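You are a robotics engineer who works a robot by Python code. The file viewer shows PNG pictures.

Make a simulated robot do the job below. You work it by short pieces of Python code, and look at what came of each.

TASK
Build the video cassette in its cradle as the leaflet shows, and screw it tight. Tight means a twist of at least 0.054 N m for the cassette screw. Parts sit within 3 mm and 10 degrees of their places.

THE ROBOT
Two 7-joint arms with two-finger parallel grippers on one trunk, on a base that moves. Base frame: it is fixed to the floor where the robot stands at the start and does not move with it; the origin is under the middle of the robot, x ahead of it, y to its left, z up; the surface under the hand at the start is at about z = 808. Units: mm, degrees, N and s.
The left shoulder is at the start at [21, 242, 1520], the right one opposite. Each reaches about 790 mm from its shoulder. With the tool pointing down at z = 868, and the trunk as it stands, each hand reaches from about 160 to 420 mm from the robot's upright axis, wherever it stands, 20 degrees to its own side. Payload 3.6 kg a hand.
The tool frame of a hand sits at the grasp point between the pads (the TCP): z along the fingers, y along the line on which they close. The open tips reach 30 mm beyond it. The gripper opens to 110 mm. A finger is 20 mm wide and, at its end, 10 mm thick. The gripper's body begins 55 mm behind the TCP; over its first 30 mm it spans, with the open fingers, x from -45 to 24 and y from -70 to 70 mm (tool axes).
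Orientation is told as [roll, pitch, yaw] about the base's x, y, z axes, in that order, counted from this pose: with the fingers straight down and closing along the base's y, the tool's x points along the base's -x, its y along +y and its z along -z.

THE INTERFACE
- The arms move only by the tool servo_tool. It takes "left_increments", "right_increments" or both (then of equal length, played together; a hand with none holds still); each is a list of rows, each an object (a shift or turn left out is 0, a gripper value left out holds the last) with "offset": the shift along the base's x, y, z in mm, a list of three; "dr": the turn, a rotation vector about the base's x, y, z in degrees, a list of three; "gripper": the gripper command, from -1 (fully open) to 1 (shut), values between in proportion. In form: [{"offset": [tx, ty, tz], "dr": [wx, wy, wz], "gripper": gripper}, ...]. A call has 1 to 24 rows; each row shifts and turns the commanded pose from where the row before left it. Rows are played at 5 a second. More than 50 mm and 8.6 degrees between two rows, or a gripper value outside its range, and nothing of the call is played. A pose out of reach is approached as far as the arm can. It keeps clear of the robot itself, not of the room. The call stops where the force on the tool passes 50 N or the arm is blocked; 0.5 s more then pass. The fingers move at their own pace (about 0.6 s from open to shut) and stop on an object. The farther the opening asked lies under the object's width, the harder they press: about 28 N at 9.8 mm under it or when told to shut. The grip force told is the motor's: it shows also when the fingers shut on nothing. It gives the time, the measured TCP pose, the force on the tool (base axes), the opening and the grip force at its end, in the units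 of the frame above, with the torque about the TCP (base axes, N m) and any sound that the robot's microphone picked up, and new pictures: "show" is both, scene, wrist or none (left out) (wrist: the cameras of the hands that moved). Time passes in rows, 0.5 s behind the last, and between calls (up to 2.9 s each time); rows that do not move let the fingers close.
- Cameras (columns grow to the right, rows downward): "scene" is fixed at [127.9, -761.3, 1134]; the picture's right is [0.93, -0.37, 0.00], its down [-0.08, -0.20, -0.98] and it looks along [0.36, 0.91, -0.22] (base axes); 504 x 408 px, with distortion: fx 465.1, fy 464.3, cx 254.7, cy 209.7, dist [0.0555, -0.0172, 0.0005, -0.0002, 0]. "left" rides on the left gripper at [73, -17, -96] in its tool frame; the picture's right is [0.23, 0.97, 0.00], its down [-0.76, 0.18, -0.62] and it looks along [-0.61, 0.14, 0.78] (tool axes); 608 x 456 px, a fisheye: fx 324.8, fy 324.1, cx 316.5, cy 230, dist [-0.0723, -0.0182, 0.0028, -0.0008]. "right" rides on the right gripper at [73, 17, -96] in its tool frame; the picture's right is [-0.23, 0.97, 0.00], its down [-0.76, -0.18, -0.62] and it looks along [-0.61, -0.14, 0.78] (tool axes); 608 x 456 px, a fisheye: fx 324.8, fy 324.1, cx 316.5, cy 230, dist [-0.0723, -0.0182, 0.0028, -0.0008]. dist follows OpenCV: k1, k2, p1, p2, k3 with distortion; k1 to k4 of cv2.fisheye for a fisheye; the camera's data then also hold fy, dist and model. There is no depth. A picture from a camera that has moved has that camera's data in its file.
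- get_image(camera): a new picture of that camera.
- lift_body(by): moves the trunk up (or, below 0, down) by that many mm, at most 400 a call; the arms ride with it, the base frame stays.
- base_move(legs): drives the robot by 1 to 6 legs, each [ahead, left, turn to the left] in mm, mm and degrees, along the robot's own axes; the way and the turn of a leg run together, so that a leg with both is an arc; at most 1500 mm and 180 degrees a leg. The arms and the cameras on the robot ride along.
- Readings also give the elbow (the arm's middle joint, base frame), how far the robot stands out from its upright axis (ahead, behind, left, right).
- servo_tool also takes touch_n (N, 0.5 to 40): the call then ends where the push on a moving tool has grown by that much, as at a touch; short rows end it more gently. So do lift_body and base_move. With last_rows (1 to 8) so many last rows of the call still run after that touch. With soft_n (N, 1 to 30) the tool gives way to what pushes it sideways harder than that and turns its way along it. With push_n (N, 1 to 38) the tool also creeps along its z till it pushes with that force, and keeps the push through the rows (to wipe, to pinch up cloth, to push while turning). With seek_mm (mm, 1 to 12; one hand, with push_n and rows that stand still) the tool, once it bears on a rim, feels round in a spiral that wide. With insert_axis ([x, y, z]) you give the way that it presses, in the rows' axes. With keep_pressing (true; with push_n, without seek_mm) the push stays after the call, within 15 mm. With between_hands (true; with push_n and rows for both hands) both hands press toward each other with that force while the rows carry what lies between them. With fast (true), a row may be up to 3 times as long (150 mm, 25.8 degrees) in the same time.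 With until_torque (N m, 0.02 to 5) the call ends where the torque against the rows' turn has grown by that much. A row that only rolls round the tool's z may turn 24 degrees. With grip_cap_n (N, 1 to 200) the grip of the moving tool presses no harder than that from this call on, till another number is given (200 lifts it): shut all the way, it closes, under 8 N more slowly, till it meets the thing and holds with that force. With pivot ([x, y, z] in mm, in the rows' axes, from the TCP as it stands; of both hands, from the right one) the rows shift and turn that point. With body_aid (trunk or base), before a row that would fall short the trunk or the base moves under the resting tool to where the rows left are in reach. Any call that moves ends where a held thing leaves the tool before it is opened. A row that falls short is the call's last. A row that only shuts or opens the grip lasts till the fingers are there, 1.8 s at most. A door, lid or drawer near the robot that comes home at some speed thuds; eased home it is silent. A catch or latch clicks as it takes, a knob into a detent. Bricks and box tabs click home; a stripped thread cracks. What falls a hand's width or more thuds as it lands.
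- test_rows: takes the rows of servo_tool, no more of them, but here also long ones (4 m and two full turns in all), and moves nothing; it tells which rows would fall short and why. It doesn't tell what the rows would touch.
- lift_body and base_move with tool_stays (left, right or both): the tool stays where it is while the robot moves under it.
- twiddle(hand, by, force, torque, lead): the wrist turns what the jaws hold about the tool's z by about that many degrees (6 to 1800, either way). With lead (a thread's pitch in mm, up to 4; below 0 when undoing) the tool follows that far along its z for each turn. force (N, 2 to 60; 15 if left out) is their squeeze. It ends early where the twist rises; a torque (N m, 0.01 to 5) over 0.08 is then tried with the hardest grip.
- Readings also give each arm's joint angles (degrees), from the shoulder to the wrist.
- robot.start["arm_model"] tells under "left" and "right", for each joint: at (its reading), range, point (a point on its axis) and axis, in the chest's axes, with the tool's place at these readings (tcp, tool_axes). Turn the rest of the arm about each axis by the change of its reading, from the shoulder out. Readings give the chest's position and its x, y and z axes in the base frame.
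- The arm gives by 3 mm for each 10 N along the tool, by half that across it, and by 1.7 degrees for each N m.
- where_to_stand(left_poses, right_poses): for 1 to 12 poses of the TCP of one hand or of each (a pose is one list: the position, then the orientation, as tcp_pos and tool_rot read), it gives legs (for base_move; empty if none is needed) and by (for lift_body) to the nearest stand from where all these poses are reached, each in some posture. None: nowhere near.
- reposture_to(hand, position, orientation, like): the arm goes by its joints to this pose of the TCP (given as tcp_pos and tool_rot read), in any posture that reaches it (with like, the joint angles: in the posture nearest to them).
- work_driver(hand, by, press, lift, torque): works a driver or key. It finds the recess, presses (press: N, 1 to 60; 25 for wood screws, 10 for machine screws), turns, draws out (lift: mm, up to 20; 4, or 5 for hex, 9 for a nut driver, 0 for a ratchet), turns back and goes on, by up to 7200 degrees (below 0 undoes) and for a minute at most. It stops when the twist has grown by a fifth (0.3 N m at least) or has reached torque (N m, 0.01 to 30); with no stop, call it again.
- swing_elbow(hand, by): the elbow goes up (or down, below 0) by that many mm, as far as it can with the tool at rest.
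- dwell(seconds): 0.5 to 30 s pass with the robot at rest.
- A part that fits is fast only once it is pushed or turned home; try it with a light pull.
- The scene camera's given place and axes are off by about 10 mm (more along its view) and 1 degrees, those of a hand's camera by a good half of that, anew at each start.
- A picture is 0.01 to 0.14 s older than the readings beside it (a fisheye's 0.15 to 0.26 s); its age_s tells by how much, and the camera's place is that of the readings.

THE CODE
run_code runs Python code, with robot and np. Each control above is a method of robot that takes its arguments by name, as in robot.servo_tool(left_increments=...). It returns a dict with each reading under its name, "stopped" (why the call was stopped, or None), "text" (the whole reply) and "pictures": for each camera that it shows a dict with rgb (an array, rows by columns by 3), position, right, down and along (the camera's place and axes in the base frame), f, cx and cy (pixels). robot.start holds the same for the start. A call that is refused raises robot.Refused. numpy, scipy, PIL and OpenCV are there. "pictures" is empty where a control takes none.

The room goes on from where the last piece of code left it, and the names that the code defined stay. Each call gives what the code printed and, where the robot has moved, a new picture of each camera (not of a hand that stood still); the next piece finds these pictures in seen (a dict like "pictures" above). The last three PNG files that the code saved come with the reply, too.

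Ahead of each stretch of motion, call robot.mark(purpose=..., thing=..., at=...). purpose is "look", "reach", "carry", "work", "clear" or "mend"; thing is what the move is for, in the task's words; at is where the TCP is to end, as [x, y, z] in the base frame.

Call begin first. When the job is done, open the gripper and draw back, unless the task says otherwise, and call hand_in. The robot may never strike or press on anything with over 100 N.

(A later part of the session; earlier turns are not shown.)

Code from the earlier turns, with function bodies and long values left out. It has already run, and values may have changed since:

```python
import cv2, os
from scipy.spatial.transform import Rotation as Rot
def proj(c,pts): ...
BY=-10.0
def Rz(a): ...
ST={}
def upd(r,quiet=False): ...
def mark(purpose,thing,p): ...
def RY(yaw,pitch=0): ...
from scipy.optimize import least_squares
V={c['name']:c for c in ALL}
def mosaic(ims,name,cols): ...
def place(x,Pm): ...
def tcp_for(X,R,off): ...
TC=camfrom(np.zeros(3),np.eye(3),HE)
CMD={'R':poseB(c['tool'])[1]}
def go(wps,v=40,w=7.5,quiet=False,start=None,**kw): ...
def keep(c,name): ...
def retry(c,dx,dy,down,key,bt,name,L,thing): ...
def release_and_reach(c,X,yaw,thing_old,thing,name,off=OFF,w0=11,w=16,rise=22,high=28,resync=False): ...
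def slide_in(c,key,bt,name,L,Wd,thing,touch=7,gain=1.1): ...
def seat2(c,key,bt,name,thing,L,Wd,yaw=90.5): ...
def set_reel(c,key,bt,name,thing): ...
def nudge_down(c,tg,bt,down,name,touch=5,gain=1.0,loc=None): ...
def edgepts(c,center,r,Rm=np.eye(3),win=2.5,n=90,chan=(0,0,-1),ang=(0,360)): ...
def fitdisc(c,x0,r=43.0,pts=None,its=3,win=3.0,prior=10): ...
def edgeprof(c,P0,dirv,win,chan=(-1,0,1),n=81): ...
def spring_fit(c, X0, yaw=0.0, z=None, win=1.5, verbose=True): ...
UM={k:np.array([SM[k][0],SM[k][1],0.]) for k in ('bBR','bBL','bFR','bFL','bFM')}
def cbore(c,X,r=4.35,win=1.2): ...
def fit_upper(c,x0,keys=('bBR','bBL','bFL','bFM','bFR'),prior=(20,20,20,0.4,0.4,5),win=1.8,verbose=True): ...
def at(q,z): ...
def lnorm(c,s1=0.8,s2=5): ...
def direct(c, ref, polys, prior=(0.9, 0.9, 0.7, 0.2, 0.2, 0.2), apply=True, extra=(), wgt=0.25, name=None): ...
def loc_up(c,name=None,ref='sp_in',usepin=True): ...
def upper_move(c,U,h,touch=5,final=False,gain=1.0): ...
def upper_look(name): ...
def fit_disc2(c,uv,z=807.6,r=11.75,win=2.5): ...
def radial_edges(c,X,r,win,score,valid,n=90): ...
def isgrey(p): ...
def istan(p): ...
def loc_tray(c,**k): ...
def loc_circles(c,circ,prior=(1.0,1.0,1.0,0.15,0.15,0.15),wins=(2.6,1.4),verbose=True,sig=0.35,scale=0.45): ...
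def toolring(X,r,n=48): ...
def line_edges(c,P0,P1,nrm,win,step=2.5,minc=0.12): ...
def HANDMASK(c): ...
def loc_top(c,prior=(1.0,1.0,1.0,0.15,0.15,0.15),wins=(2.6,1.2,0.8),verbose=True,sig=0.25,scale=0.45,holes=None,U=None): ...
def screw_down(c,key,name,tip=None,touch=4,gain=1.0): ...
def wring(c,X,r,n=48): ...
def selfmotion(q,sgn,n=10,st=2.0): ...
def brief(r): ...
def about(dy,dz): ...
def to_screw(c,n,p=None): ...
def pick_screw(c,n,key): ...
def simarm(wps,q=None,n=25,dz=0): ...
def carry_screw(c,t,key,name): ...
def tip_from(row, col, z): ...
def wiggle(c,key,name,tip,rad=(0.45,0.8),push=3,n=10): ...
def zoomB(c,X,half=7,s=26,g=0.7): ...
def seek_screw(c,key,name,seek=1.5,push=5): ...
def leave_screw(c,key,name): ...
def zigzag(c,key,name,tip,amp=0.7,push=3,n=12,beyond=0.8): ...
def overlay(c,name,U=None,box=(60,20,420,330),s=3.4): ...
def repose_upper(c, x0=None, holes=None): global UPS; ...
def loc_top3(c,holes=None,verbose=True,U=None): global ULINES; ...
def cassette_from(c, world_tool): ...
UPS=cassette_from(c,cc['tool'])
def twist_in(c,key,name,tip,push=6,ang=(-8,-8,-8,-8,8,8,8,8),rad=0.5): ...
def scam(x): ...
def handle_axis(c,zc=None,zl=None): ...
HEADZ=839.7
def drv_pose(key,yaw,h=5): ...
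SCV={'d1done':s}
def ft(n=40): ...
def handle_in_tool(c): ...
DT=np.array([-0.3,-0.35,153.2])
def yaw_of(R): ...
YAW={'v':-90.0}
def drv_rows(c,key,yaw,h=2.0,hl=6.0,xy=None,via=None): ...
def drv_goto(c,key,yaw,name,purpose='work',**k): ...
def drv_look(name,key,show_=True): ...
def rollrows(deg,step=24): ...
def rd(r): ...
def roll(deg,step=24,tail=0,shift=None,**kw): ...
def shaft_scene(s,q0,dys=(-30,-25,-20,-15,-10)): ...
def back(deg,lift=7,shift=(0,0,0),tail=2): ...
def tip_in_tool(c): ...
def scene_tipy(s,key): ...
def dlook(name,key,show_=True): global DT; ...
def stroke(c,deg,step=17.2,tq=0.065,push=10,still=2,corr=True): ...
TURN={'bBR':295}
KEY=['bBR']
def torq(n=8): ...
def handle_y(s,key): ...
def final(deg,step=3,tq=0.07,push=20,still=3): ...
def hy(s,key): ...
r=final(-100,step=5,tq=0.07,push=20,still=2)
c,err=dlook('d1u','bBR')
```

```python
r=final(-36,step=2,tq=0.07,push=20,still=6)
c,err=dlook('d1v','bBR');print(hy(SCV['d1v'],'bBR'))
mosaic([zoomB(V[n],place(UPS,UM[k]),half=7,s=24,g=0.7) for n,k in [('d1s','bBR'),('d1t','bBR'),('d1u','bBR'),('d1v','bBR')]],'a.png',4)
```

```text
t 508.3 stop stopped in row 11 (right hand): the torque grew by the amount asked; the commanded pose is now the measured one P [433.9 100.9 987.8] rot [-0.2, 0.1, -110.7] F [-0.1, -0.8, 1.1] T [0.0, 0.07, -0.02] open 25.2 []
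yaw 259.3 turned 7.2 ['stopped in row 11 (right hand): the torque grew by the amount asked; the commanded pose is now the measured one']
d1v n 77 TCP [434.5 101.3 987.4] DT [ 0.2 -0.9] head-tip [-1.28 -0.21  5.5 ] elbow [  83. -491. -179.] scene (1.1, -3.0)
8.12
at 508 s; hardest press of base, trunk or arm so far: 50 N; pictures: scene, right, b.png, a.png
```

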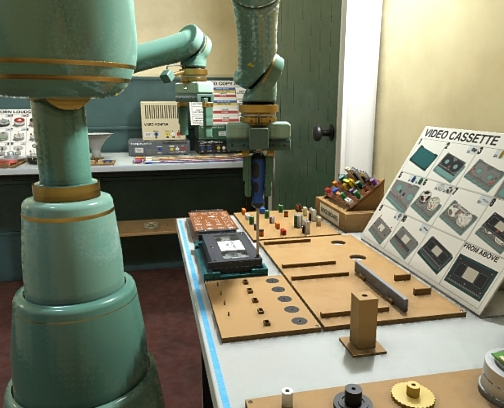

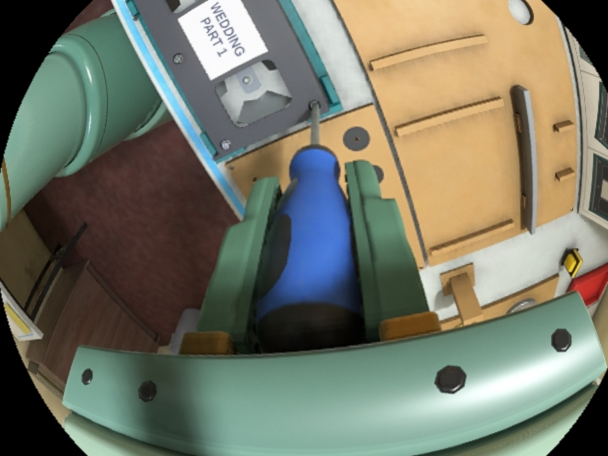

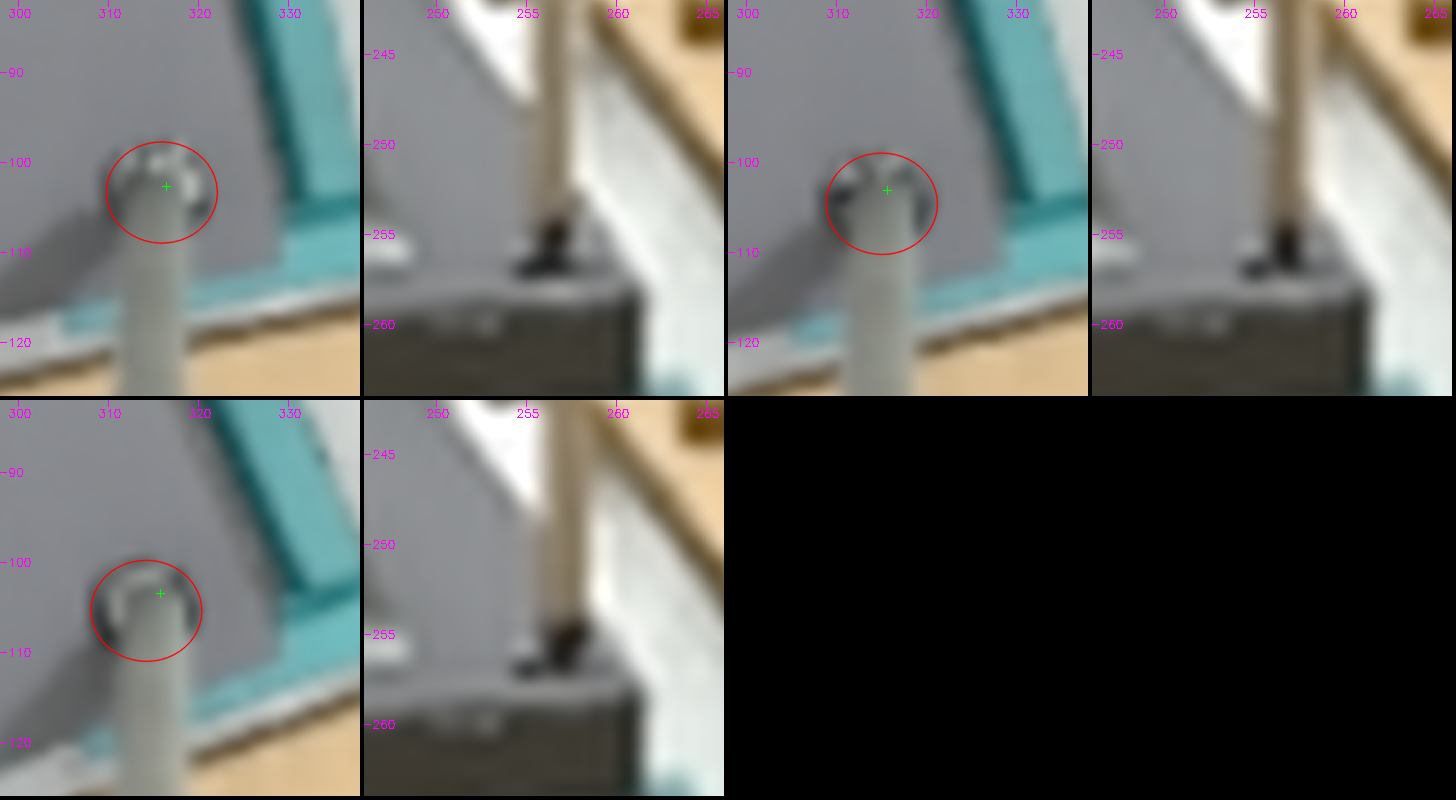

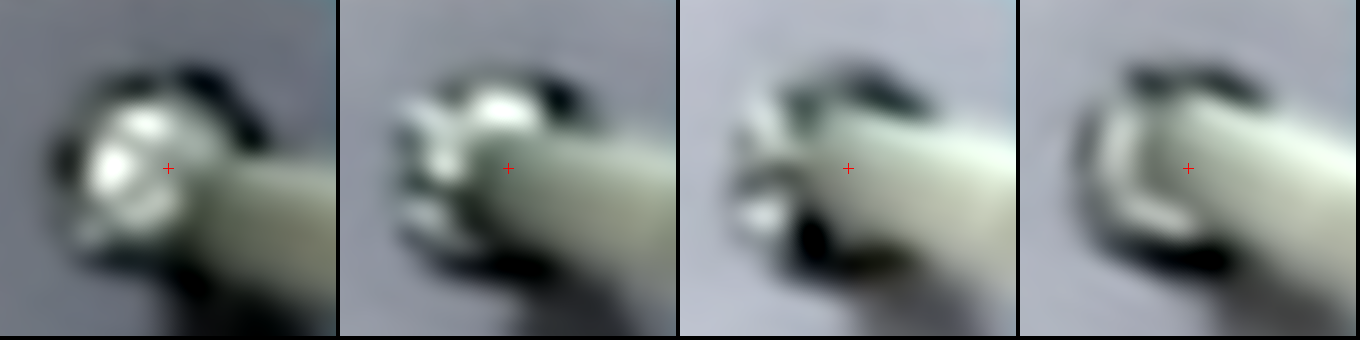

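```python
print(ST['right_joint angles'])
for k in ['bFR','bFM','bFL','bBL']:
    print(k,np.round(place(UPS,UM[k]),1))
    P=np.r_[place(UPS,UM[k])[:2],990]
    simarm([(P,RY(y)) for y in (265,180,90,45,0,-45,-90)])
```

```text
[16.0, 57.6, -66.6, 103.4, 61.0, -70.4, -163.7]
bFR [354.9 101.1 837.2]
[355. 101. 990.] q [   9.   59.  -70.  114.   49.  -73. -156.] elbow(chest) [  58. -494. -181.]
[355. 101. 990.] q [ -5.  55. -52. 114.  50. -78. -78.] elbow(chest) [  21. -483. -200.]
[355. 101. 990.] q [-20.  43. -30. 114.  49. -87.   0.] elbow(chest) [ -36. -446. -231.]
[355. 101. 990.] q [-26.  33. -18. 114.  48. -93.  36.] elbow(chest) [ -71. -404. -252.]
[355. 101. 990.] q [-29.  19.  -6. 114.  44. -99.  68.] elbow(chest) [ -98. -340. -273.]
[355. 101. 990.] q [ -29.    3.    6.  114.   37. -102.   98.] elbow(chest) [-106. -261. -286.]
[355. 101. 990.] q [ -26.  -13.   18.  114.   29. -103.  126.] elbow(chest) [ -88. -181. -288.]
bFM [355.5 185.6 837.2]
[356. 186. 990.] q [  15.   45.  -71.  110.   54.  -86. -150.] elbow(chest) [  90. -444. -228.]
[356. 186. 990.] q [  0.  39. -52. 110.  52. -94. -74.] elbow(chest) [  39. -422. -255.]
[356. 186. 990.] q [ -15.   24.  -28.  110.   45. -103.   -0.] elbow(chest) [ -30. -355. -288.]
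[356. 186. 990.] q [ -20.   11.  -15.  110.   38. -106.   31.] elbow(chest) [ -60. -292. -299.]
[356. 186. 990.] q [ -22.   -4.   -3.  110.   28. -106.   60.] elbow(chest) [ -72. -217. -298.]
[356. 186. 990.] q [ -22.  -19.    9.  110.   18. -102.   88.] elbow(chest) [ -63. -144. -286.]
[356. 186. 990.] q [-18. -32.  21. 110.   8. -96. 116.] elbow(chest) [ -37.  -85. -265.]
bFL [353.3 270.1 837.2]
[353. 270. 990.] q [  20.   31.  -72.  102.   57.  -95. -145.] elbow(chest) [ 125. -380. -260.]
[353. 270. 990.] q [   5.   24.  -52.  102.   51. -103.  -70.] elbow(chest) [  66. -349. -290.]
[353. 270. 990.] q [ -10.    7.  -27.  102.   37. -109.   -2.] elbow(chest) [  -7. -265. -311.]
[353. 270. 990.] q [ -14.   -6.  -15.  102.   25. -108.   28.] elbow(chest) [ -30. -203. -307.]
[353. 270. 990.] q [ -17.  -18.   -4.  102.   13. -103.   58.] elbow(chest) [ -37. -141. -291.]
[353. 270. 990.] q [-16. -31.   7. 102.   2. -96.  87.] elbow(chest) [ -29.  -85. -267.]
[353. 270. 990.] q [-13. -42.  19. 102.  -8. -88. 118.] elbow(chest) [  -9.  -41. -239.]
bBL [430.3 270.8 837.2]
[430. 271. 990.] q [  27.   32.  -70.   92.   64.  -90. -156.] elbow(chest) [ 157. -382. -244.]
[430. 271. 990.] q [ 17.  27. -54.  92.  59. -98. -77.] elbow(chest) [ 119. -361. -272.]
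[430. 271. 990.] q [   5.   15.  -32.   92.   49. -107.    1.] elbow(chest) [  70. -307. -302.]
[430. 271. 990.] q [   0.    5.  -20.   92.   40. -110.   36.] elbow(chest) [  47. -260. -311.]
[430. 271. 990.] q [  -3.   -6.   -8.   92.   29. -109.   68.] elbow(chest) [  33. -206. -311.]
[430. 271. 990.] q [  -3.  -17.    3.   92.   17. -106.  100.] elbow(chest) [  32. -152. -300.]
[430. 271. 990.] q [  -1.  -27.   15.   92.    5. -100.  132.] elbow(chest) [  40. -105. -281.]
at 508 s; hardest press of base, trunk or arm so far: 50 N; pictures: none, as the robot has not moved
```

```python
print(handle_in_tool(V['d1v']))
def goto(c,key,yaw,name,h=2.5,lift=11):
    p,R=c['est'];CMD['R']=R;tgt=tcp_for(np.r_[place(UPS,UM[key])[:2],HEADZ+h],RY(yaw),DT)
    d=yaw-YAW['v'];p1=p+[0,0,lift];p2=np.r_[tgt[:2],max(tgt[2],p1[2])]
    n=max(int(np.ceil(abs(d)/8.0)),int(np.ceil(np.linalg.norm(p2-p1)/22)))
    wps=[dict(p=p1,n=2)]
    Rv=Rot.from_matrix(Rz(-d)@RY(yaw)@R.T).as_rotvec()
    fast=n>16
    if fast: n=max(int(np.ceil(abs(d)/22)),int(np.ceil(np.linalg.norm(p2-p1)/22)))
    for i in range(1,n+1):
        s=i/n;wps.append(dict(p=p1+(p2-p1)*s,R=Rz(d*s)@Rot.from_rotvec(Rv*s).as_matrix()@R,w=25))
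    wps+=[dict(p=tgt,n=1),dict(p=tgt,n=2)]
    mark('carry','screwdriver',tgt);r=go(wps,start=(p,R),**({'fast':True} if fast else {}));rd(r);YAW['v']=yaw;KEY[0]=key;CMD['R']=RY(yaw)
    print(r.get("right joints allow a turn about the tool's z of"))
    return dlook(name,key)
PICS=[]
c,err=goto(V['d1v'],'bFR',270,'d2a')
```

```text
[array([ 0.23 , -0.601, 46.5  ]), array([ -3.145,  -0.893, -35.3  ])]
stop None | t 510.2 | R [354.9 101.2 995.6] [   0.     0.2 -100.4] F [0.3, -0.2, 0.6] open 25.2 grip 27.7 q [  10.   60.  -71.  115.   50.  -73. -160.]
t 510.2 stop None P [354.9 101.2 995.6] rot [0.0, 0.2, -100.4] F [0.3, -0.2, 0.6] T [0.02, 0.01, 0.03] open 25.2 []
[340.0, -20.0]
d2a n 77 TCP [356.1 100.9 995.2] DT [ 0.1 -0.9] head-tip [-0.35 -0.4  -2.32] elbow [  60. -497. -177.] scene (0.1, -8.2)
at 510 s; hardest press of base, trunk or arm so far: 50 N; pictures: scene, right, b.png
```

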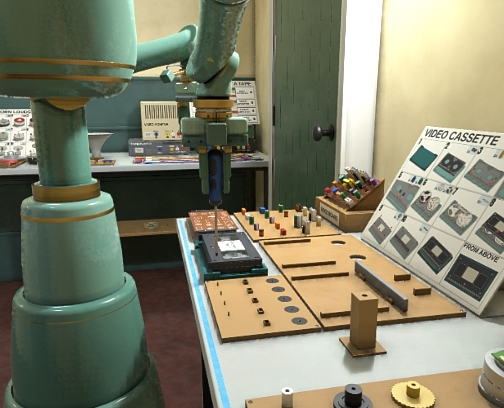

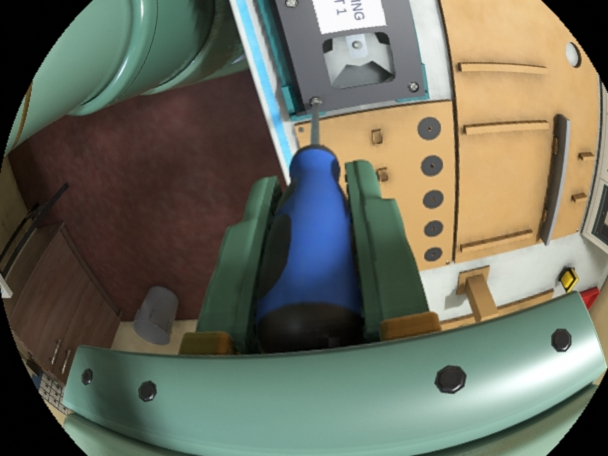

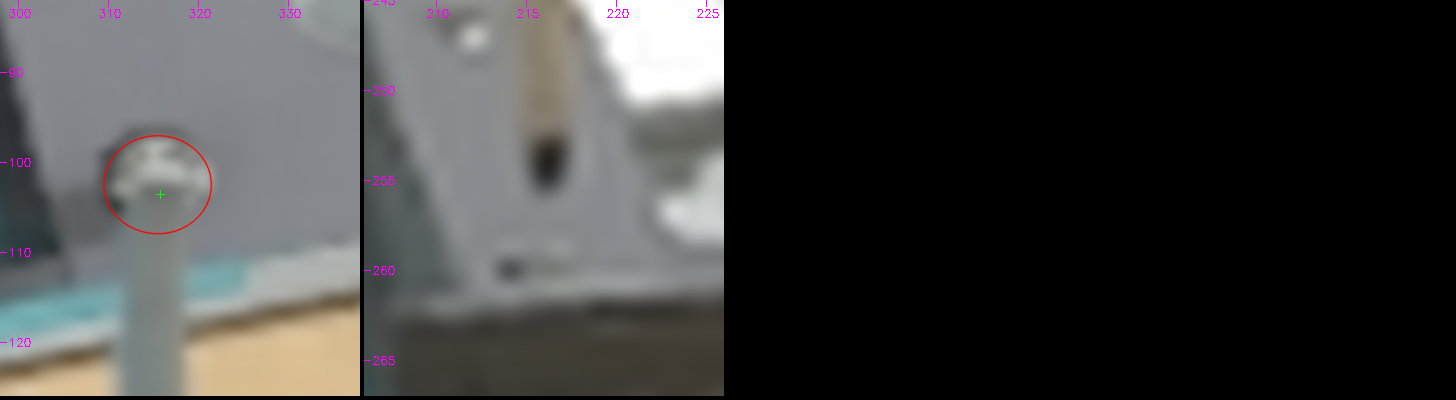

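```python
def settle(): 
    r=robot.dwell(seconds=0.5);upd(r,True)
mark('work','screw',[355,101,989])
r=stroke(c,-270,step=15,tq=0.07,push=20,still=3);settle()
c,err=dlook('d2b','bFR');print(handle_y(SCV['d2b'],'bFR'))
```

```text
t 515.1 stop None P [356.4 101.8 990. ] rot [-0.2, -0.3, -10.1] F [0.9, -1.9, 21.9] T [-0.25, 0.05, 0.06] open 25.2 []
yaw -0.1 [80.0, -290.0] turned in all {'bBR': 1733.8000000000002, 'bFR': 270.1}
d2b n 77 TCP [356.3 102.4 989.8] DT [ 1.4 -1.1] head-tip [-0.85  0.13  3.15] elbow [ -91. -359. -268.] scene (-0.7, -4.7)
[-11. -26. -36. -41. -41. -30. -10.   5.  11.  12.  14.  21.  34.  49.  60.  64.]
at 516 s; hardest press of base, trunk or arm so far: 50 N; pictures: scene, right, b.png
```

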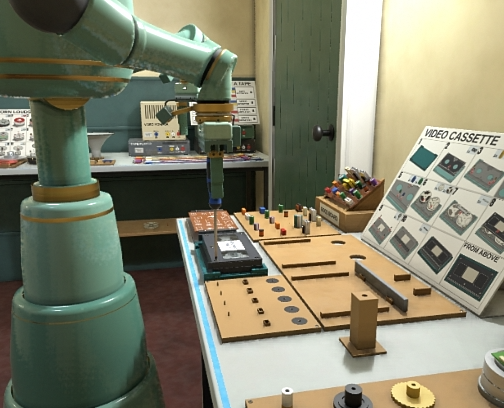

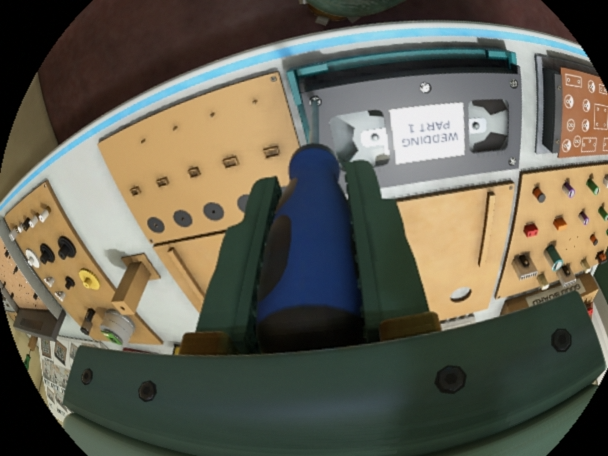

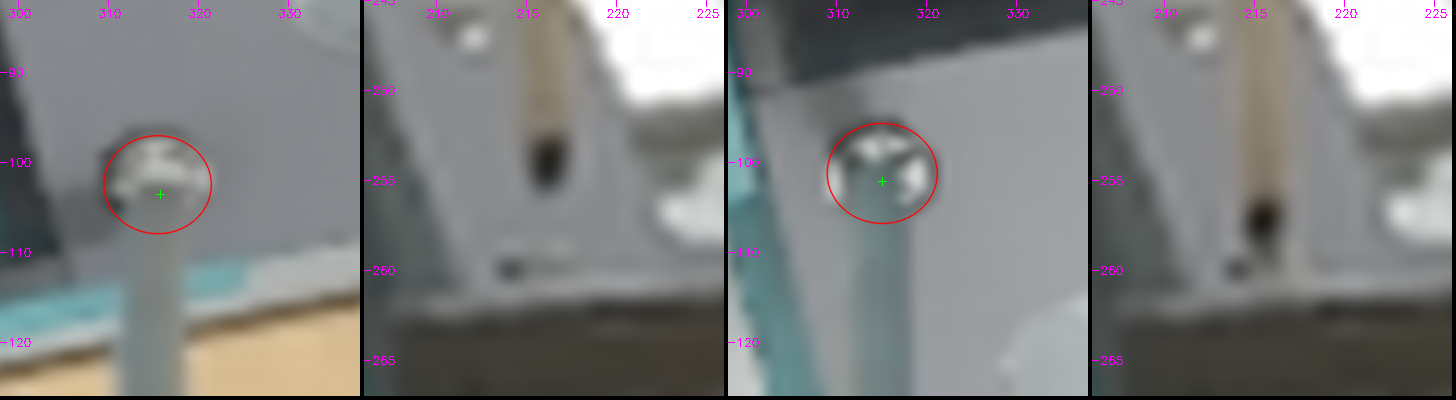

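```python
def back2(c,deg,lift=13):
    d=c['est'][1]@DT;d[2]=0;return back(deg,lift=lift,shift=d-Rz(deg)@d)
def cycle(c,key,deg,name,**k):
    r=back2(c,deg);c,err=dlook(name+'u',key)
    if np.hypot(*err[:2])>3: print('far off');return c,None
    n=int(np.ceil(deg/15))
    r=stroke(c,-deg,**{**dict(step=15,tq=0.07,push=20,still=3),**k});settle();c,err=dlook(name+'d',key);print(handle_y(SCV[name+'d'],key))
    return c,r
PICS=[]
for nm in ['d2c','d2d']:
    c,r=cycle(c,'bFR',270,nm)
    if r is None or r['stopped']: break
```

```text
t 519.1 stop None P [354. 100. 994.] rot [0.3, 0.0, -100.3] F [1.4, -0.6, -0.6] T [-0.02, 0.02, -0.01] open 25.2 []
yaw 269.7 [350.0, -20.0]
d2cu n 79 TCP [355.6 100.8 993.8] DT [ 2.4 -0.7] head-tip [-0.93 -1.99 -0.92] elbow [  66. -497. -175.] scene (-0.0, -7.8)
t 524.0 stop None P [357.6 101.3 987.4] rot [-0.5, -0.2, -10.0] F [-0.2, -2.0, 18.4] T [-0.25, 0.1, -0.03] open 25.2 []
yaw 0.0 [90.0, -290.0] turned in all {'bBR': 1733.8000000000002, 'bFR': 539.8}
d2cd n 78 TCP [358.3 101.9 987.6] DT [-1.2 -5.9] head-tip [-5.07  6.12  5.24] elbow [ -82. -378. -263.] scene (-0.3, -4.2)
[ -5. -20. -33. -39. -41. -35. -20.  -3.   7.  10.  14.  21.  33.  47.  57.  61.]
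t 528.1 stop None P [364.7  95.8 995.4] rot [0.2, -0.1, -100.3] F [-0.7, 0.0, -0.2] T [-0.03, -0.01, 0.0] open 25.2 []
yaw 269.7 [360.0, -20.0]
d2du n 63 TCP [366.4  96.5 994.9] DT [ 3.1 -0.5] head-tip [-11.78   1.68  -1.98] elbow [  68. -499. -171.] scene (-1.9, -1.4)
far off
at 528 s; hardest press of base, trunk or arm so far: 50 N; pictures: scene, right, b.png
```

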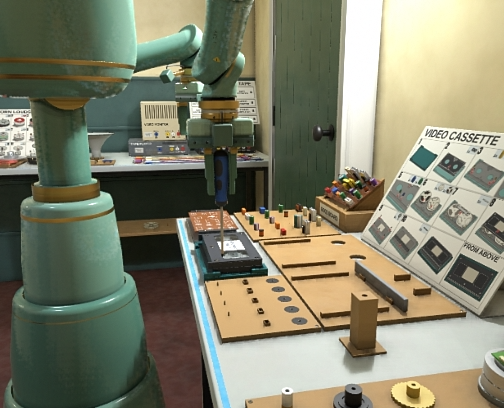

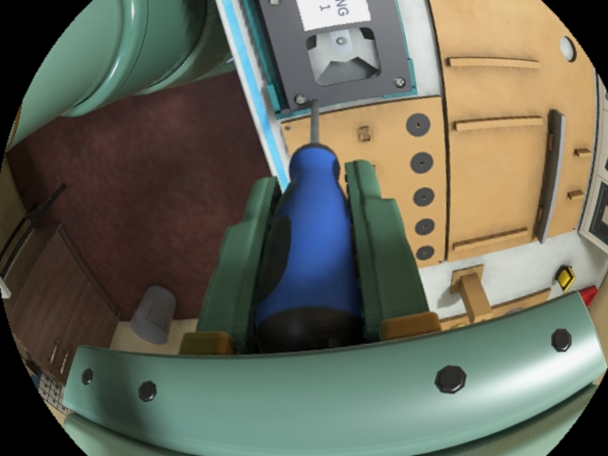

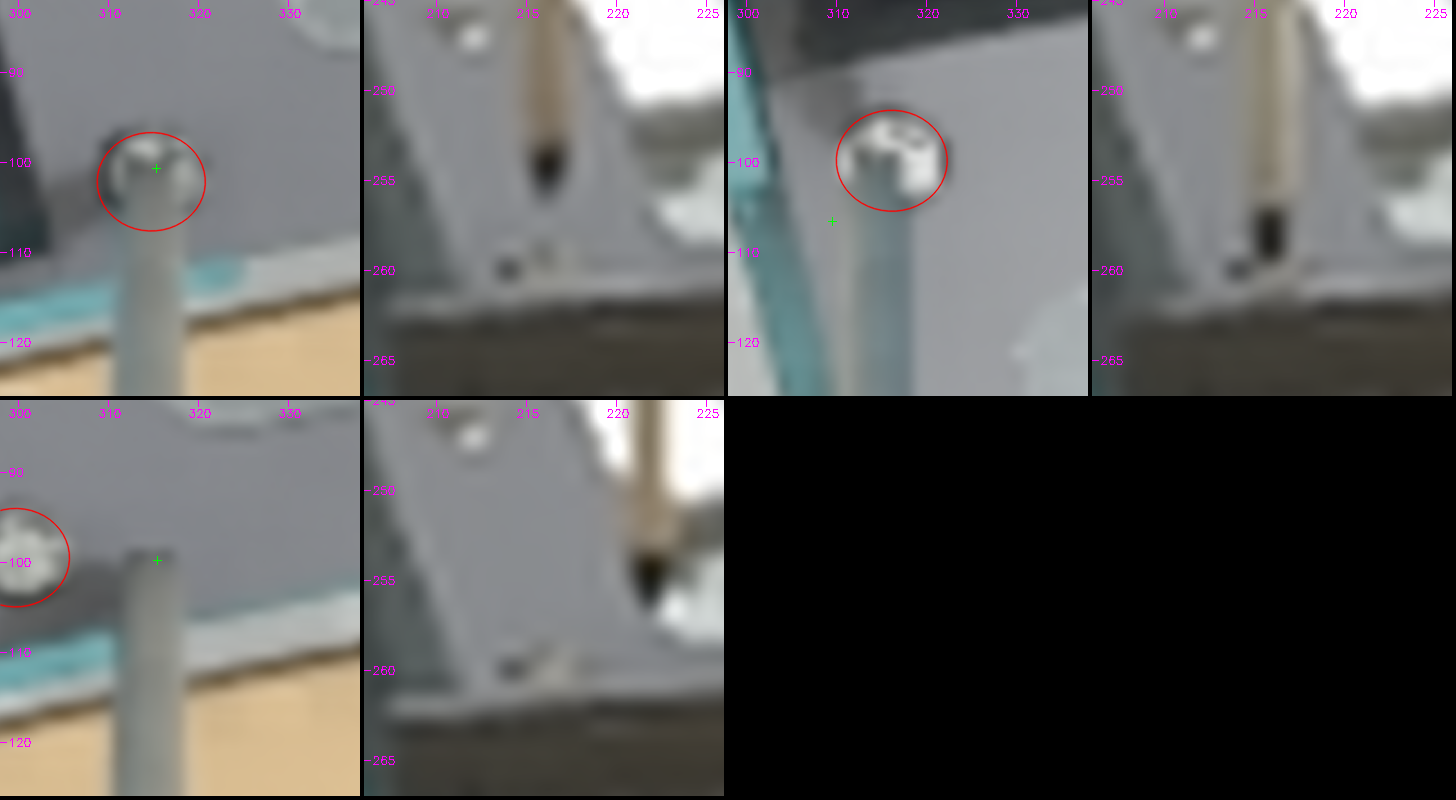

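```python
_dlook=dlook
def dlook(name,key,show_=True,lifted=True):
    global DT,tip_in_tool
    if not lifted:
        old=tip_in_tool;keepDT=DT.copy();tip_in_tool=lambda c:keepDT
        try: return _dlook(name,key,show_)
        finally: tip_in_tool=old
    return _dlook(name,key,show_)
def stroke(c,deg,step=15,tq=0.07,push=20,still=3,sag=(-1.6,-0.6),keep_=0.4):
    p,R=c['est'];err=c['err'];n=int(np.ceil(abs(deg)/step))
    off=lambda d:[float(x) for x in Rz(BY)@np.r_[d[:2],0]]
    rows=[{'offset':off(err)}]+[{}]*(still-1)+[{'offset':off(np.array(sag))}]
    d0=R@DT;d0[2]=0;d=d0.copy()
    for i in range(1,n+1):
        d1=Rz(deg*i/n)@d0*(1-(1-keep_)*i/n);rows.append({'offset':off(d-d1),'dr':[0,0,float(deg/n)]});d=d1
    c['back']=d-d0-np.r_[sag,0]
    r=robot.servo_tool(right_increments=rows,push_n=push,until_torque=tq);upd(r,True);rd(r)
    y=r['right_tool_rot'][2]+10;y0=YAW['v'];exp=y0+deg
    if r['stopped']: lo=exp-5;YAW['v']=lo+(y-lo)%360
    else: YAW['v']=exp+((y-exp+180)%360-180)
    TURN[KEY[0]]=round(TURN.get(KEY[0],0)+y0-YAW['v']);BACK[:]=[d-d0*0.7-np.r_[sag,0]]
    print('yaw',round(YAW['v'],1),r.get("right joints allow a turn about the tool's z of"),'turned in all',TURN[KEY[0]])
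    return r
BACK=[np.zeros(3)]
def cycle(key,deg,name,**k):
    r=back(deg,lift=13,shift=BACK[0]);c,err=dlook(name+'u',key)
    if np.hypot(*err[:2])>3: print('far off');return c,None
    r=stroke(c,-deg,**k);settle();c,err=dlook(name+'d',key,lifted=False);print(hy(SCV[name+'d'],key))
    return c,r
p,R=c['est'];CMD['R']=R;tgt=p+np.r_[c['err'][:2],0]
mark('mend','screw',tgt);r=go([dict(p=tgt,n=2),dict(p=tgt,n=2)],start=(p,R))
PICS=[];c,err=dlook('d2e','bFR')
if np.hypot(*err[:2])<3:
    mark('work','screw',[355,101,987.5])
    r=stroke(c,-270);settle();c,err=dlook('d2f','bFR',lifted=False);print(hy(SCV['d2f'],'bFR'),hy(SCV['d2cd'],'bFR'),hy(SCV['d2b'],'bFR'))
```

```text
stop None | t 528.9 | R [353.7  96.9 995.1] [  0.2  -0.1 -99.9] F [0.0, -0.3, -0.1] open 25.2 grip 27.8 q [  12.   60.  -75.  115.   49.  -72. -159.]
d2e n 64 TCP [354.2  96.9 994.6] DT [ 0.4 -5.2] head-tip [ 5.35  3.97 -1.64] elbow [  64. -499. -172.] scene (-0.8, -7.2)
at 529 s; hardest press of base, trunk or arm so far: 50 N; pictures: scene, right, b.png
```

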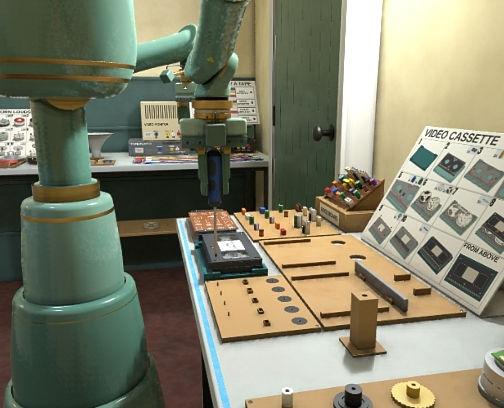

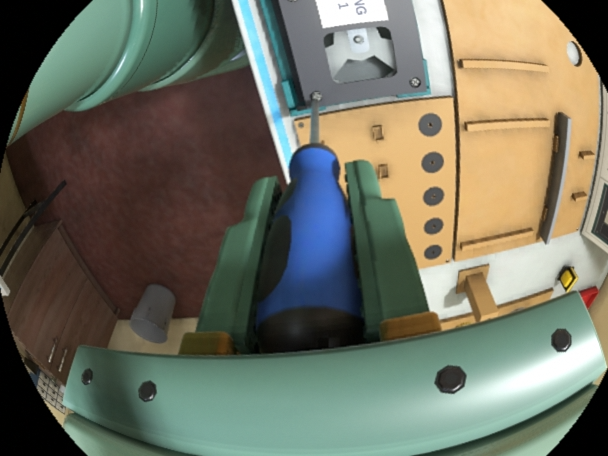

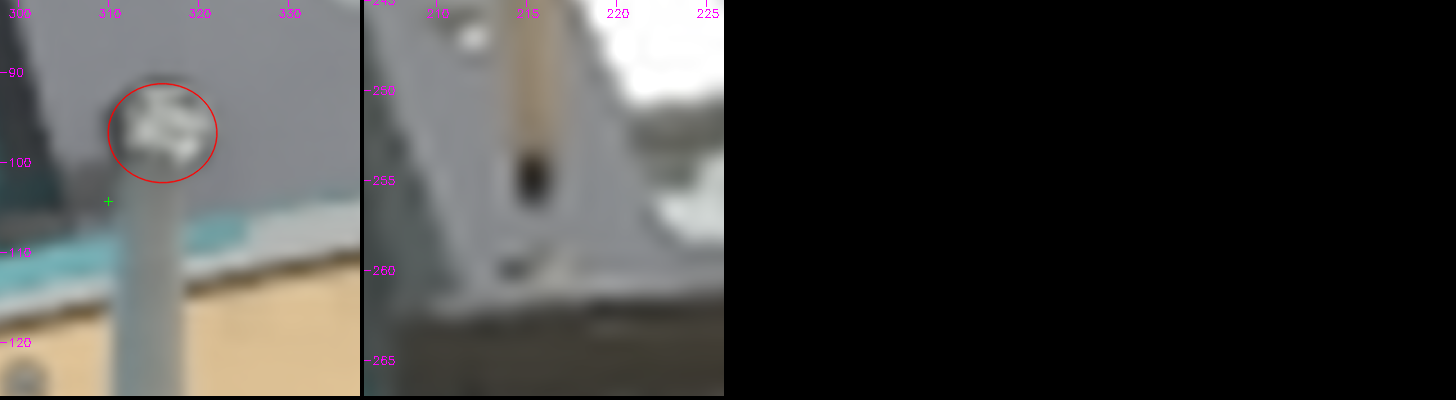

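```python
def handle_in_tool(c):
    out=[];f=np.asarray(c['f32'],np.float32)
    for X0,r0,ch,w,wins in (([0.7,-0.45,46.5],10.75,(1,0,-1),60,(1.8,1.0,0.8)),([-3.2,-0.87,-35.3],13.4,(-1,0,1),65,(1.0,0.8))):
        X=np.array(X0,float)
        for win in wins:
            a=np.radians(np.linspace(13-w,13+w,50));d=np.linspace(-win,win,41);pts=np.stack([X[0]+(r0+d[None])*np.cos(a)[:,None],X[1]+(r0+d[None])*np.sin(a)[:,None],np.full((50,41),X[2])],-1)
            m=proj(TC,pts).astype(np.float32);pr=cv2.remap(f,m[...,0],m[...,1],cv2.INTER_CUBIC);pr=np.log(np.maximum(pr,0)+8)@np.array(ch,float);g=cv2.GaussianBlur(np.gradient(pr,axis=1).astype(np.float32),(7,1),1.5);k=g.argmax(1);rr=r0+d[k];P_=np.c_[X[0]+rr*np.cos(a),X[1]+rr*np.sin(a)]
            X[:2]=least_squares(lambda x:np.hypot(P_[:,0]-x[0],P_[:,1]-x[1])-r0,X[:2],loss='cauchy',f_scale=0.15).x
        out.append(X)
    return out
for n in ['d1i','d1k','d1s','d2a','d2b','d2cu','d2cd','d2du','d2e']:
    a,b=handle_in_tool(V[n]);print(n,np.round(a[:2],2),np.round(b[:2],2),np.round(tip_in_tool(V[n]),1))
PICS=[];c,err=dlook('d2e','bFR')
if np.hypot(*err[:2])<3 and abs(DT[1]+0.5)<1.5:
    mark('work','screw',[355,101,987.5])
    r=stroke(c,-270);settle();c,err=dlook('d2f','bFR',lifted=False);print(hy(SCV['d2f'],'bFR'),hy(SCV['d2cd'],'bFR'),hy(SCV['d2b'],'bFR'))
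```

```text
d1i [ 1.23 -0.31] [-3.32 -0.83] [  2.7  -0.3 153.2]
d1k [ 1.08 -0.27] [-3.3  -0.91] [  2.4  -0.1 153.2]
d1s [ 0.51 -0.35] [-3.23 -1.03] [  0.9  -0.1 153.2]
d2a [ 0.3  -0.59] [-3.14 -0.73] [  0.4  -1.1 153.2]
d2b [ 0.41 -0.88] [-4.14 -1.13] [  1.9  -1.2 153.2]
d2cu [ 0.86 -0.62] [-4.14 -1.05] [  2.9  -0.7 153.2]
d2cd [ 0.54 -0.81] [-4.62 -1.32] [  2.8  -0.8 153.2]
d2du [ 0.9  -0.57] [-4.66 -1.17] [  3.7  -0.4 153.2]
d2e [ 0.98 -0.66] [-4.71 -1.14] [  4.   -0.7 153.2]
d2e n 67 TCP [354.2  96.9 994.6] DT [ 4.  -0.7] head-tip [ 0.93  0.47 -1.65] elbow [  64. -499. -172.] scene (-0.8, -7.2)
t 533.8 stop None P [355.7 101.8 987.9] rot [-0.2, -0.8, -10.0] F [1.2, -0.9, 17.7] T [-0.15, -0.17, -0.01] open 25.2 []
yaw 0.0 [90.0, -290.0] turned in all 810
d2f n 79 TCP [355.4 101.6 987.7] DT [ 4.  -0.7] head-tip [1.57 0.7  5.24] elbow [ -86. -375. -263.] scene (-0.0, -3.8)
6.67 6.29 5.75
at 534 s; hardest press of base, trunk or arm so far: 50 N; pictures: scene, right, b.png
```

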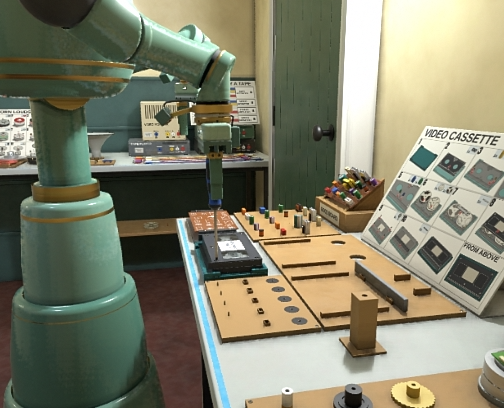

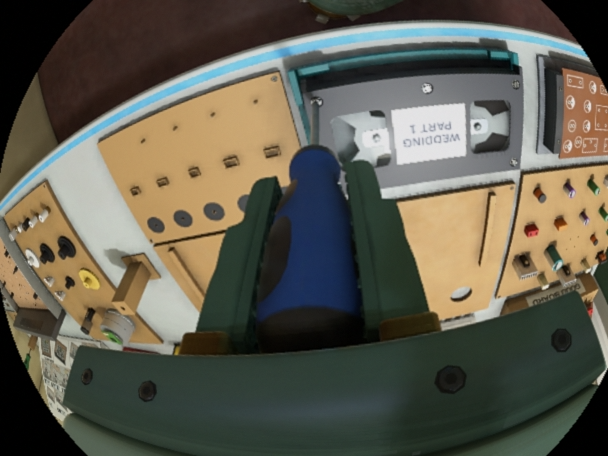

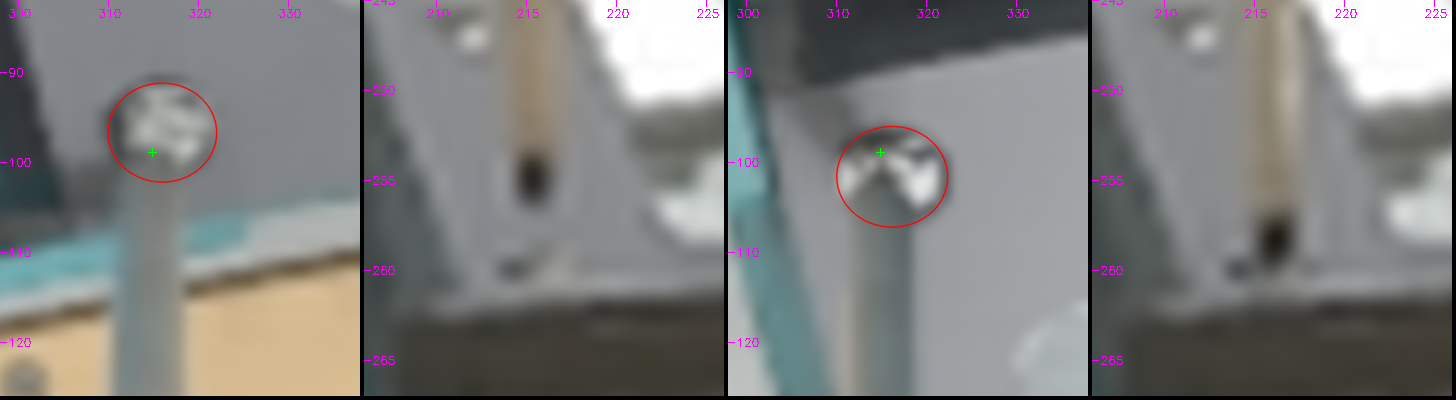

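```python
def handle_in_tool(c):
    out=[];f=np.asarray(c['f32'],np.float32)
    for X0,r0,ch,w,wins in ((HIN[0],10.75,(1,0,-1),60,(1.8,1.0,0.8)),(HIN[1],13.4,(-1,0,1),65,(1.3,0.9,0.8))):
        X=np.array(X0,float)
        for win in wins:
            a=np.radians(np.linspace(13-w,13+w,50));d=np.linspace(-win,win,41);pts=np.stack([X[0]+(r0+d[None])*np.cos(a)[:,None],X[1]+(r0+d[None])*np.sin(a)[:,None],np.full((50,41),X[2])],-1)
            m=proj(TC,pts).astype(np.float32);pr=cv2.remap(f,m[...,0],m[...,1],cv2.INTER_CUBIC);pr=np.log(np.maximum(pr,0)+8)@np.array(ch,float);g=cv2.GaussianBlur(np.gradient(pr,axis=1).astype(np.float32),(7,1),1.5);k=g.argmax(1);rr=r0+d[k];P_=np.c_[X[0]+rr*np.cos(a),X[1]+rr*np.sin(a)]
            X[:2]=least_squares(lambda x:np.hypot(P_[:,0]-x[0],P_[:,1]-x[1])-r0,X[:2],loss='cauchy',f_scale=0.15).x
        out.append(X)
    HIN[:]=out;print('  handle',np.round(out[0][:2],2),np.round(out[1][:2],2))
    return out
HIN=[np.array([0.7,-0.6,46.5]),np.array([-4.7,-1.1,-35.3])]
PICS=[]
for nm in ['d2g','d2h']:
    c,r=cycle('bFR',270,nm)
    if r is None or r['stopped']: break
```

```text
t 537.7 stop None P [353.9  98.7 993.9] rot [0.3, 0.2, -100.1] F [-0.6, 0.1, -0.3] T [0.04, 0.01, 0.01] open 25.2 []
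yaw 269.9 [360.0, -20.0]
  handle [ 0.06 -0.68] [-4.67 -1.29]
d2gu n 68 TCP [355.7  98.3 993.4] DT [ 1.8 -0.5] head-tip [-1.11  0.54 -0.54] elbow [  66. -499. -173.] scene (0.5, -7.4)
t 542.6 stop None P [354.3 100.7 987.8] rot [0.2, 0.0, -9.8] F [0.5, -2.0, 19.4] T [-0.27, 0.03, 0.01] open 25.3 []
yaw 0.2 [90.0, -290.0] turned in all 1080
d2gd n 77 TCP [354.7 100.6 987.5] DT [ 1.8 -0.5] head-tip [ 1.96 -0.03  5.36] elbow [ -84. -381. -261.] scene (0.1, -3.4)
7.06
t 546.5 stop None P [353.4  98.5 993.8] rot [0.7, 0.5, -99.9] F [-0.5, 0.5, -0.8] T [-0.01, 0.01, 0.02] open 25.2 []
yaw 270.1 [360.0, -20.0]
  handle [-1.08 -0.74] [-4.55 -1.1 ]
d2hu n 76 TCP [355.1  99.9 993.3] DT [-1.  -0.9] head-tip [-1.12  0.73 -0.39] elbow [  72. -499. -170.] scene (0.2, -7.2)
t 551.4 stop None P [353.4 100.2 984.8] rot [0.8, 0.0, -9.9] F [-0.3, -1.5, 21.2] T [-0.16, -0.06, 0.02] open 25.2 []
yaw 0.1 [110.0, -290.0] turned in all 1350
d2hd n 77 TCP [354.7 100.  984.9] DT [-1.  -0.9] head-tip [-0.7  -0.19  7.99] elbow [ -74. -401. -253.] scene (0.5, -3.3)
7.39
at 552 s; hardest press of base, trunk or arm so far: 50 N; pictures: scene, b.png
```

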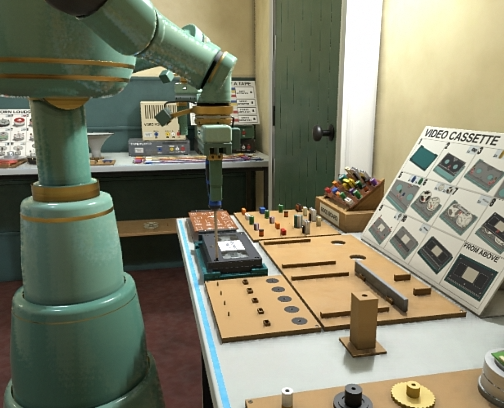

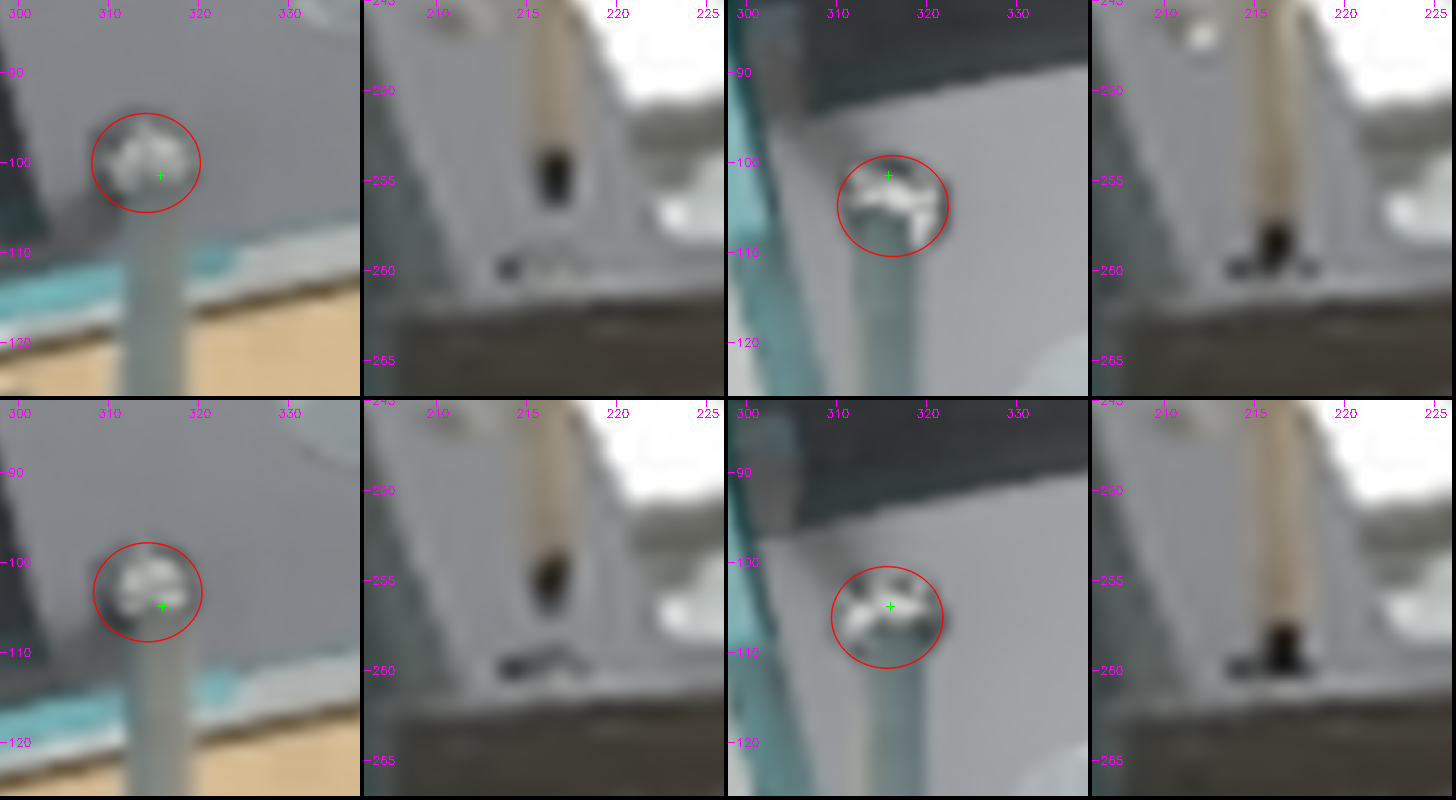

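```python
DTB=np.array([4.9,0.65,0])
PICS=[]
for nm in ['d2i']:
    c,r=cycle('bFR',270,nm)
    if r is None or r['stopped']: break
```

```text
t 555.4 stop None P [353.9  99.6 990.8] rot [1.2, 0.7, -100.2] F [0.0, 0.1, -0.5] T [0.03, 0.0, -0.05] open 25.2 []
yaw 269.8 [360.0, -20.0]
  handle [-1.95 -0.69] [-4.65 -1.57]
d2iu n 74 TCP [355.3  99.6 990.5] DT [-3.3 -0.2] head-tip [-3.4   3.09  2.37] elbow [  76. -499. -169.] scene (1.4, -6.2)
far off
at 555 s; hardest press of base, trunk or arm so far: 50 N; pictures: scene, right, b.png
```

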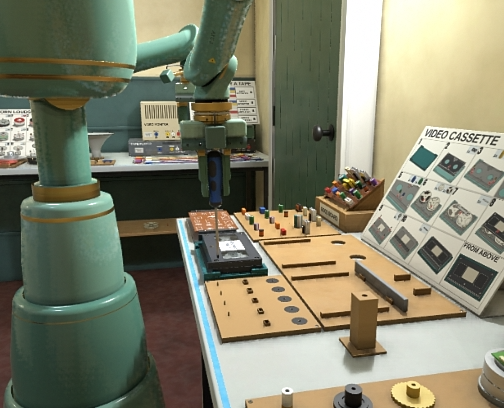

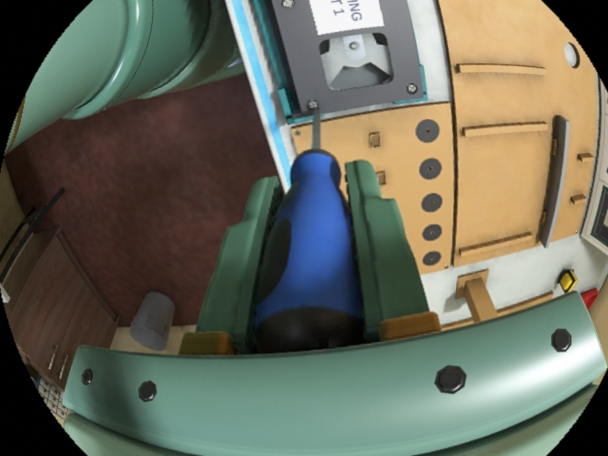

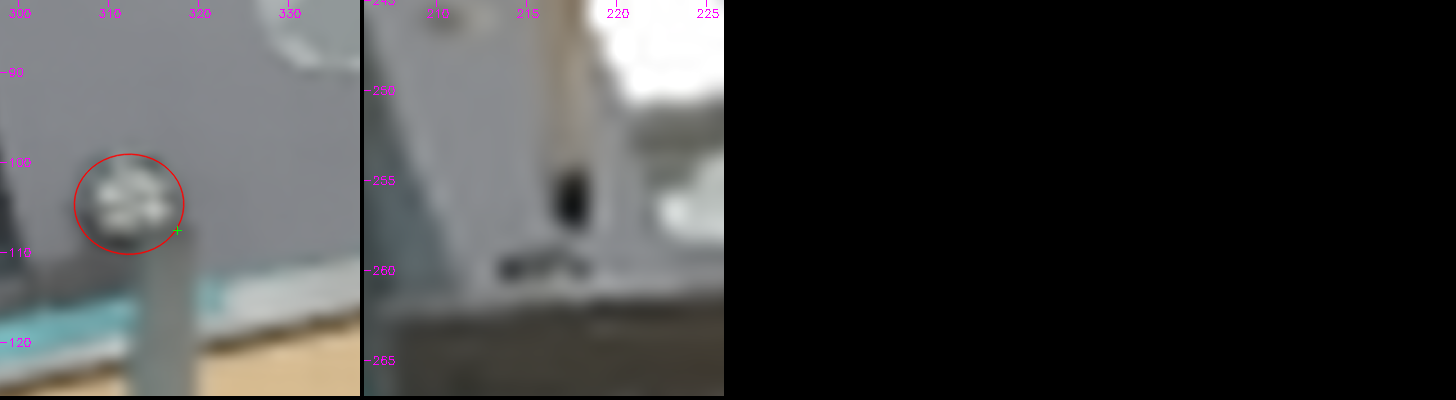

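```python
def rollrows(deg,step=24):
    n=int(np.ceil(abs(deg)/step));return [{'dr':[0,0,float(deg/n)]} for i in range(n)]
def recentre(c,key,name,dz=0):
    p,R=c['est'];CMD['R']=R;Rt=RY(YAW['v']);tgt=np.r_[(place(UPS,UM[key])-Rt@DT)[:2],p[2]+dz]
    mark('work','screw',tgt);r=go([dict(p=tgt,R=Rt,n=2),dict(p=tgt,n=2)],start=(p,R));return dlook(name,key)
PICS=[];c,err=recentre(c,'bFR','d2j',dz=1.5)
if np.hypot(*err[:2])<2.5:
    r=stroke(c,-270,sag=(-1.0,-0.4));settle();c,err=dlook('d2k','bFR',lifted=False);print(hy(SCV['d2k'],'bFR'))
```

```text
stop None | t 556.3 | R [353.9 104.3 992.8] [   0.3    0.2 -100.2] F [-0.3, 0.3, -1.8] open 25.2 grip 28.1 q [  18.   60.  -81.  115.   48.  -71. -156.]
  handle [-1.83 -0.74] [-4.64 -1.52]
d2j n 79 TCP [354.7 104.5 992.3] DT [-3.1 -0.4] head-tip [-0.11 -0.78  0.64] elbow [  79. -496. -172.] scene (-0.7, -7.4)
t 560.6 stop stopped in row 13 (right hand): the torque grew by the amount asked; the commanded pose is now the measured one P [356.8 103.1 983. ] rot [0.0, 0.8, 143.0] F [0.9, -0.5, 1.3] T [-0.01, -0.07, 0.03] open 25.2 []
yaw 153.0 [260.0, -140.0] turned in all 1467
d2k n 163 TCP [357.3 101.1 982.6] DT [-3.1 -0.4] head-tip [-1.8  -0.69 10.37] elbow [  31. -483. -199.] scene (1.3, -3.5)
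6.78
at 561 s; hardest press of base, trunk or arm so far: 50 N; pictures: scene, right, b.png
```

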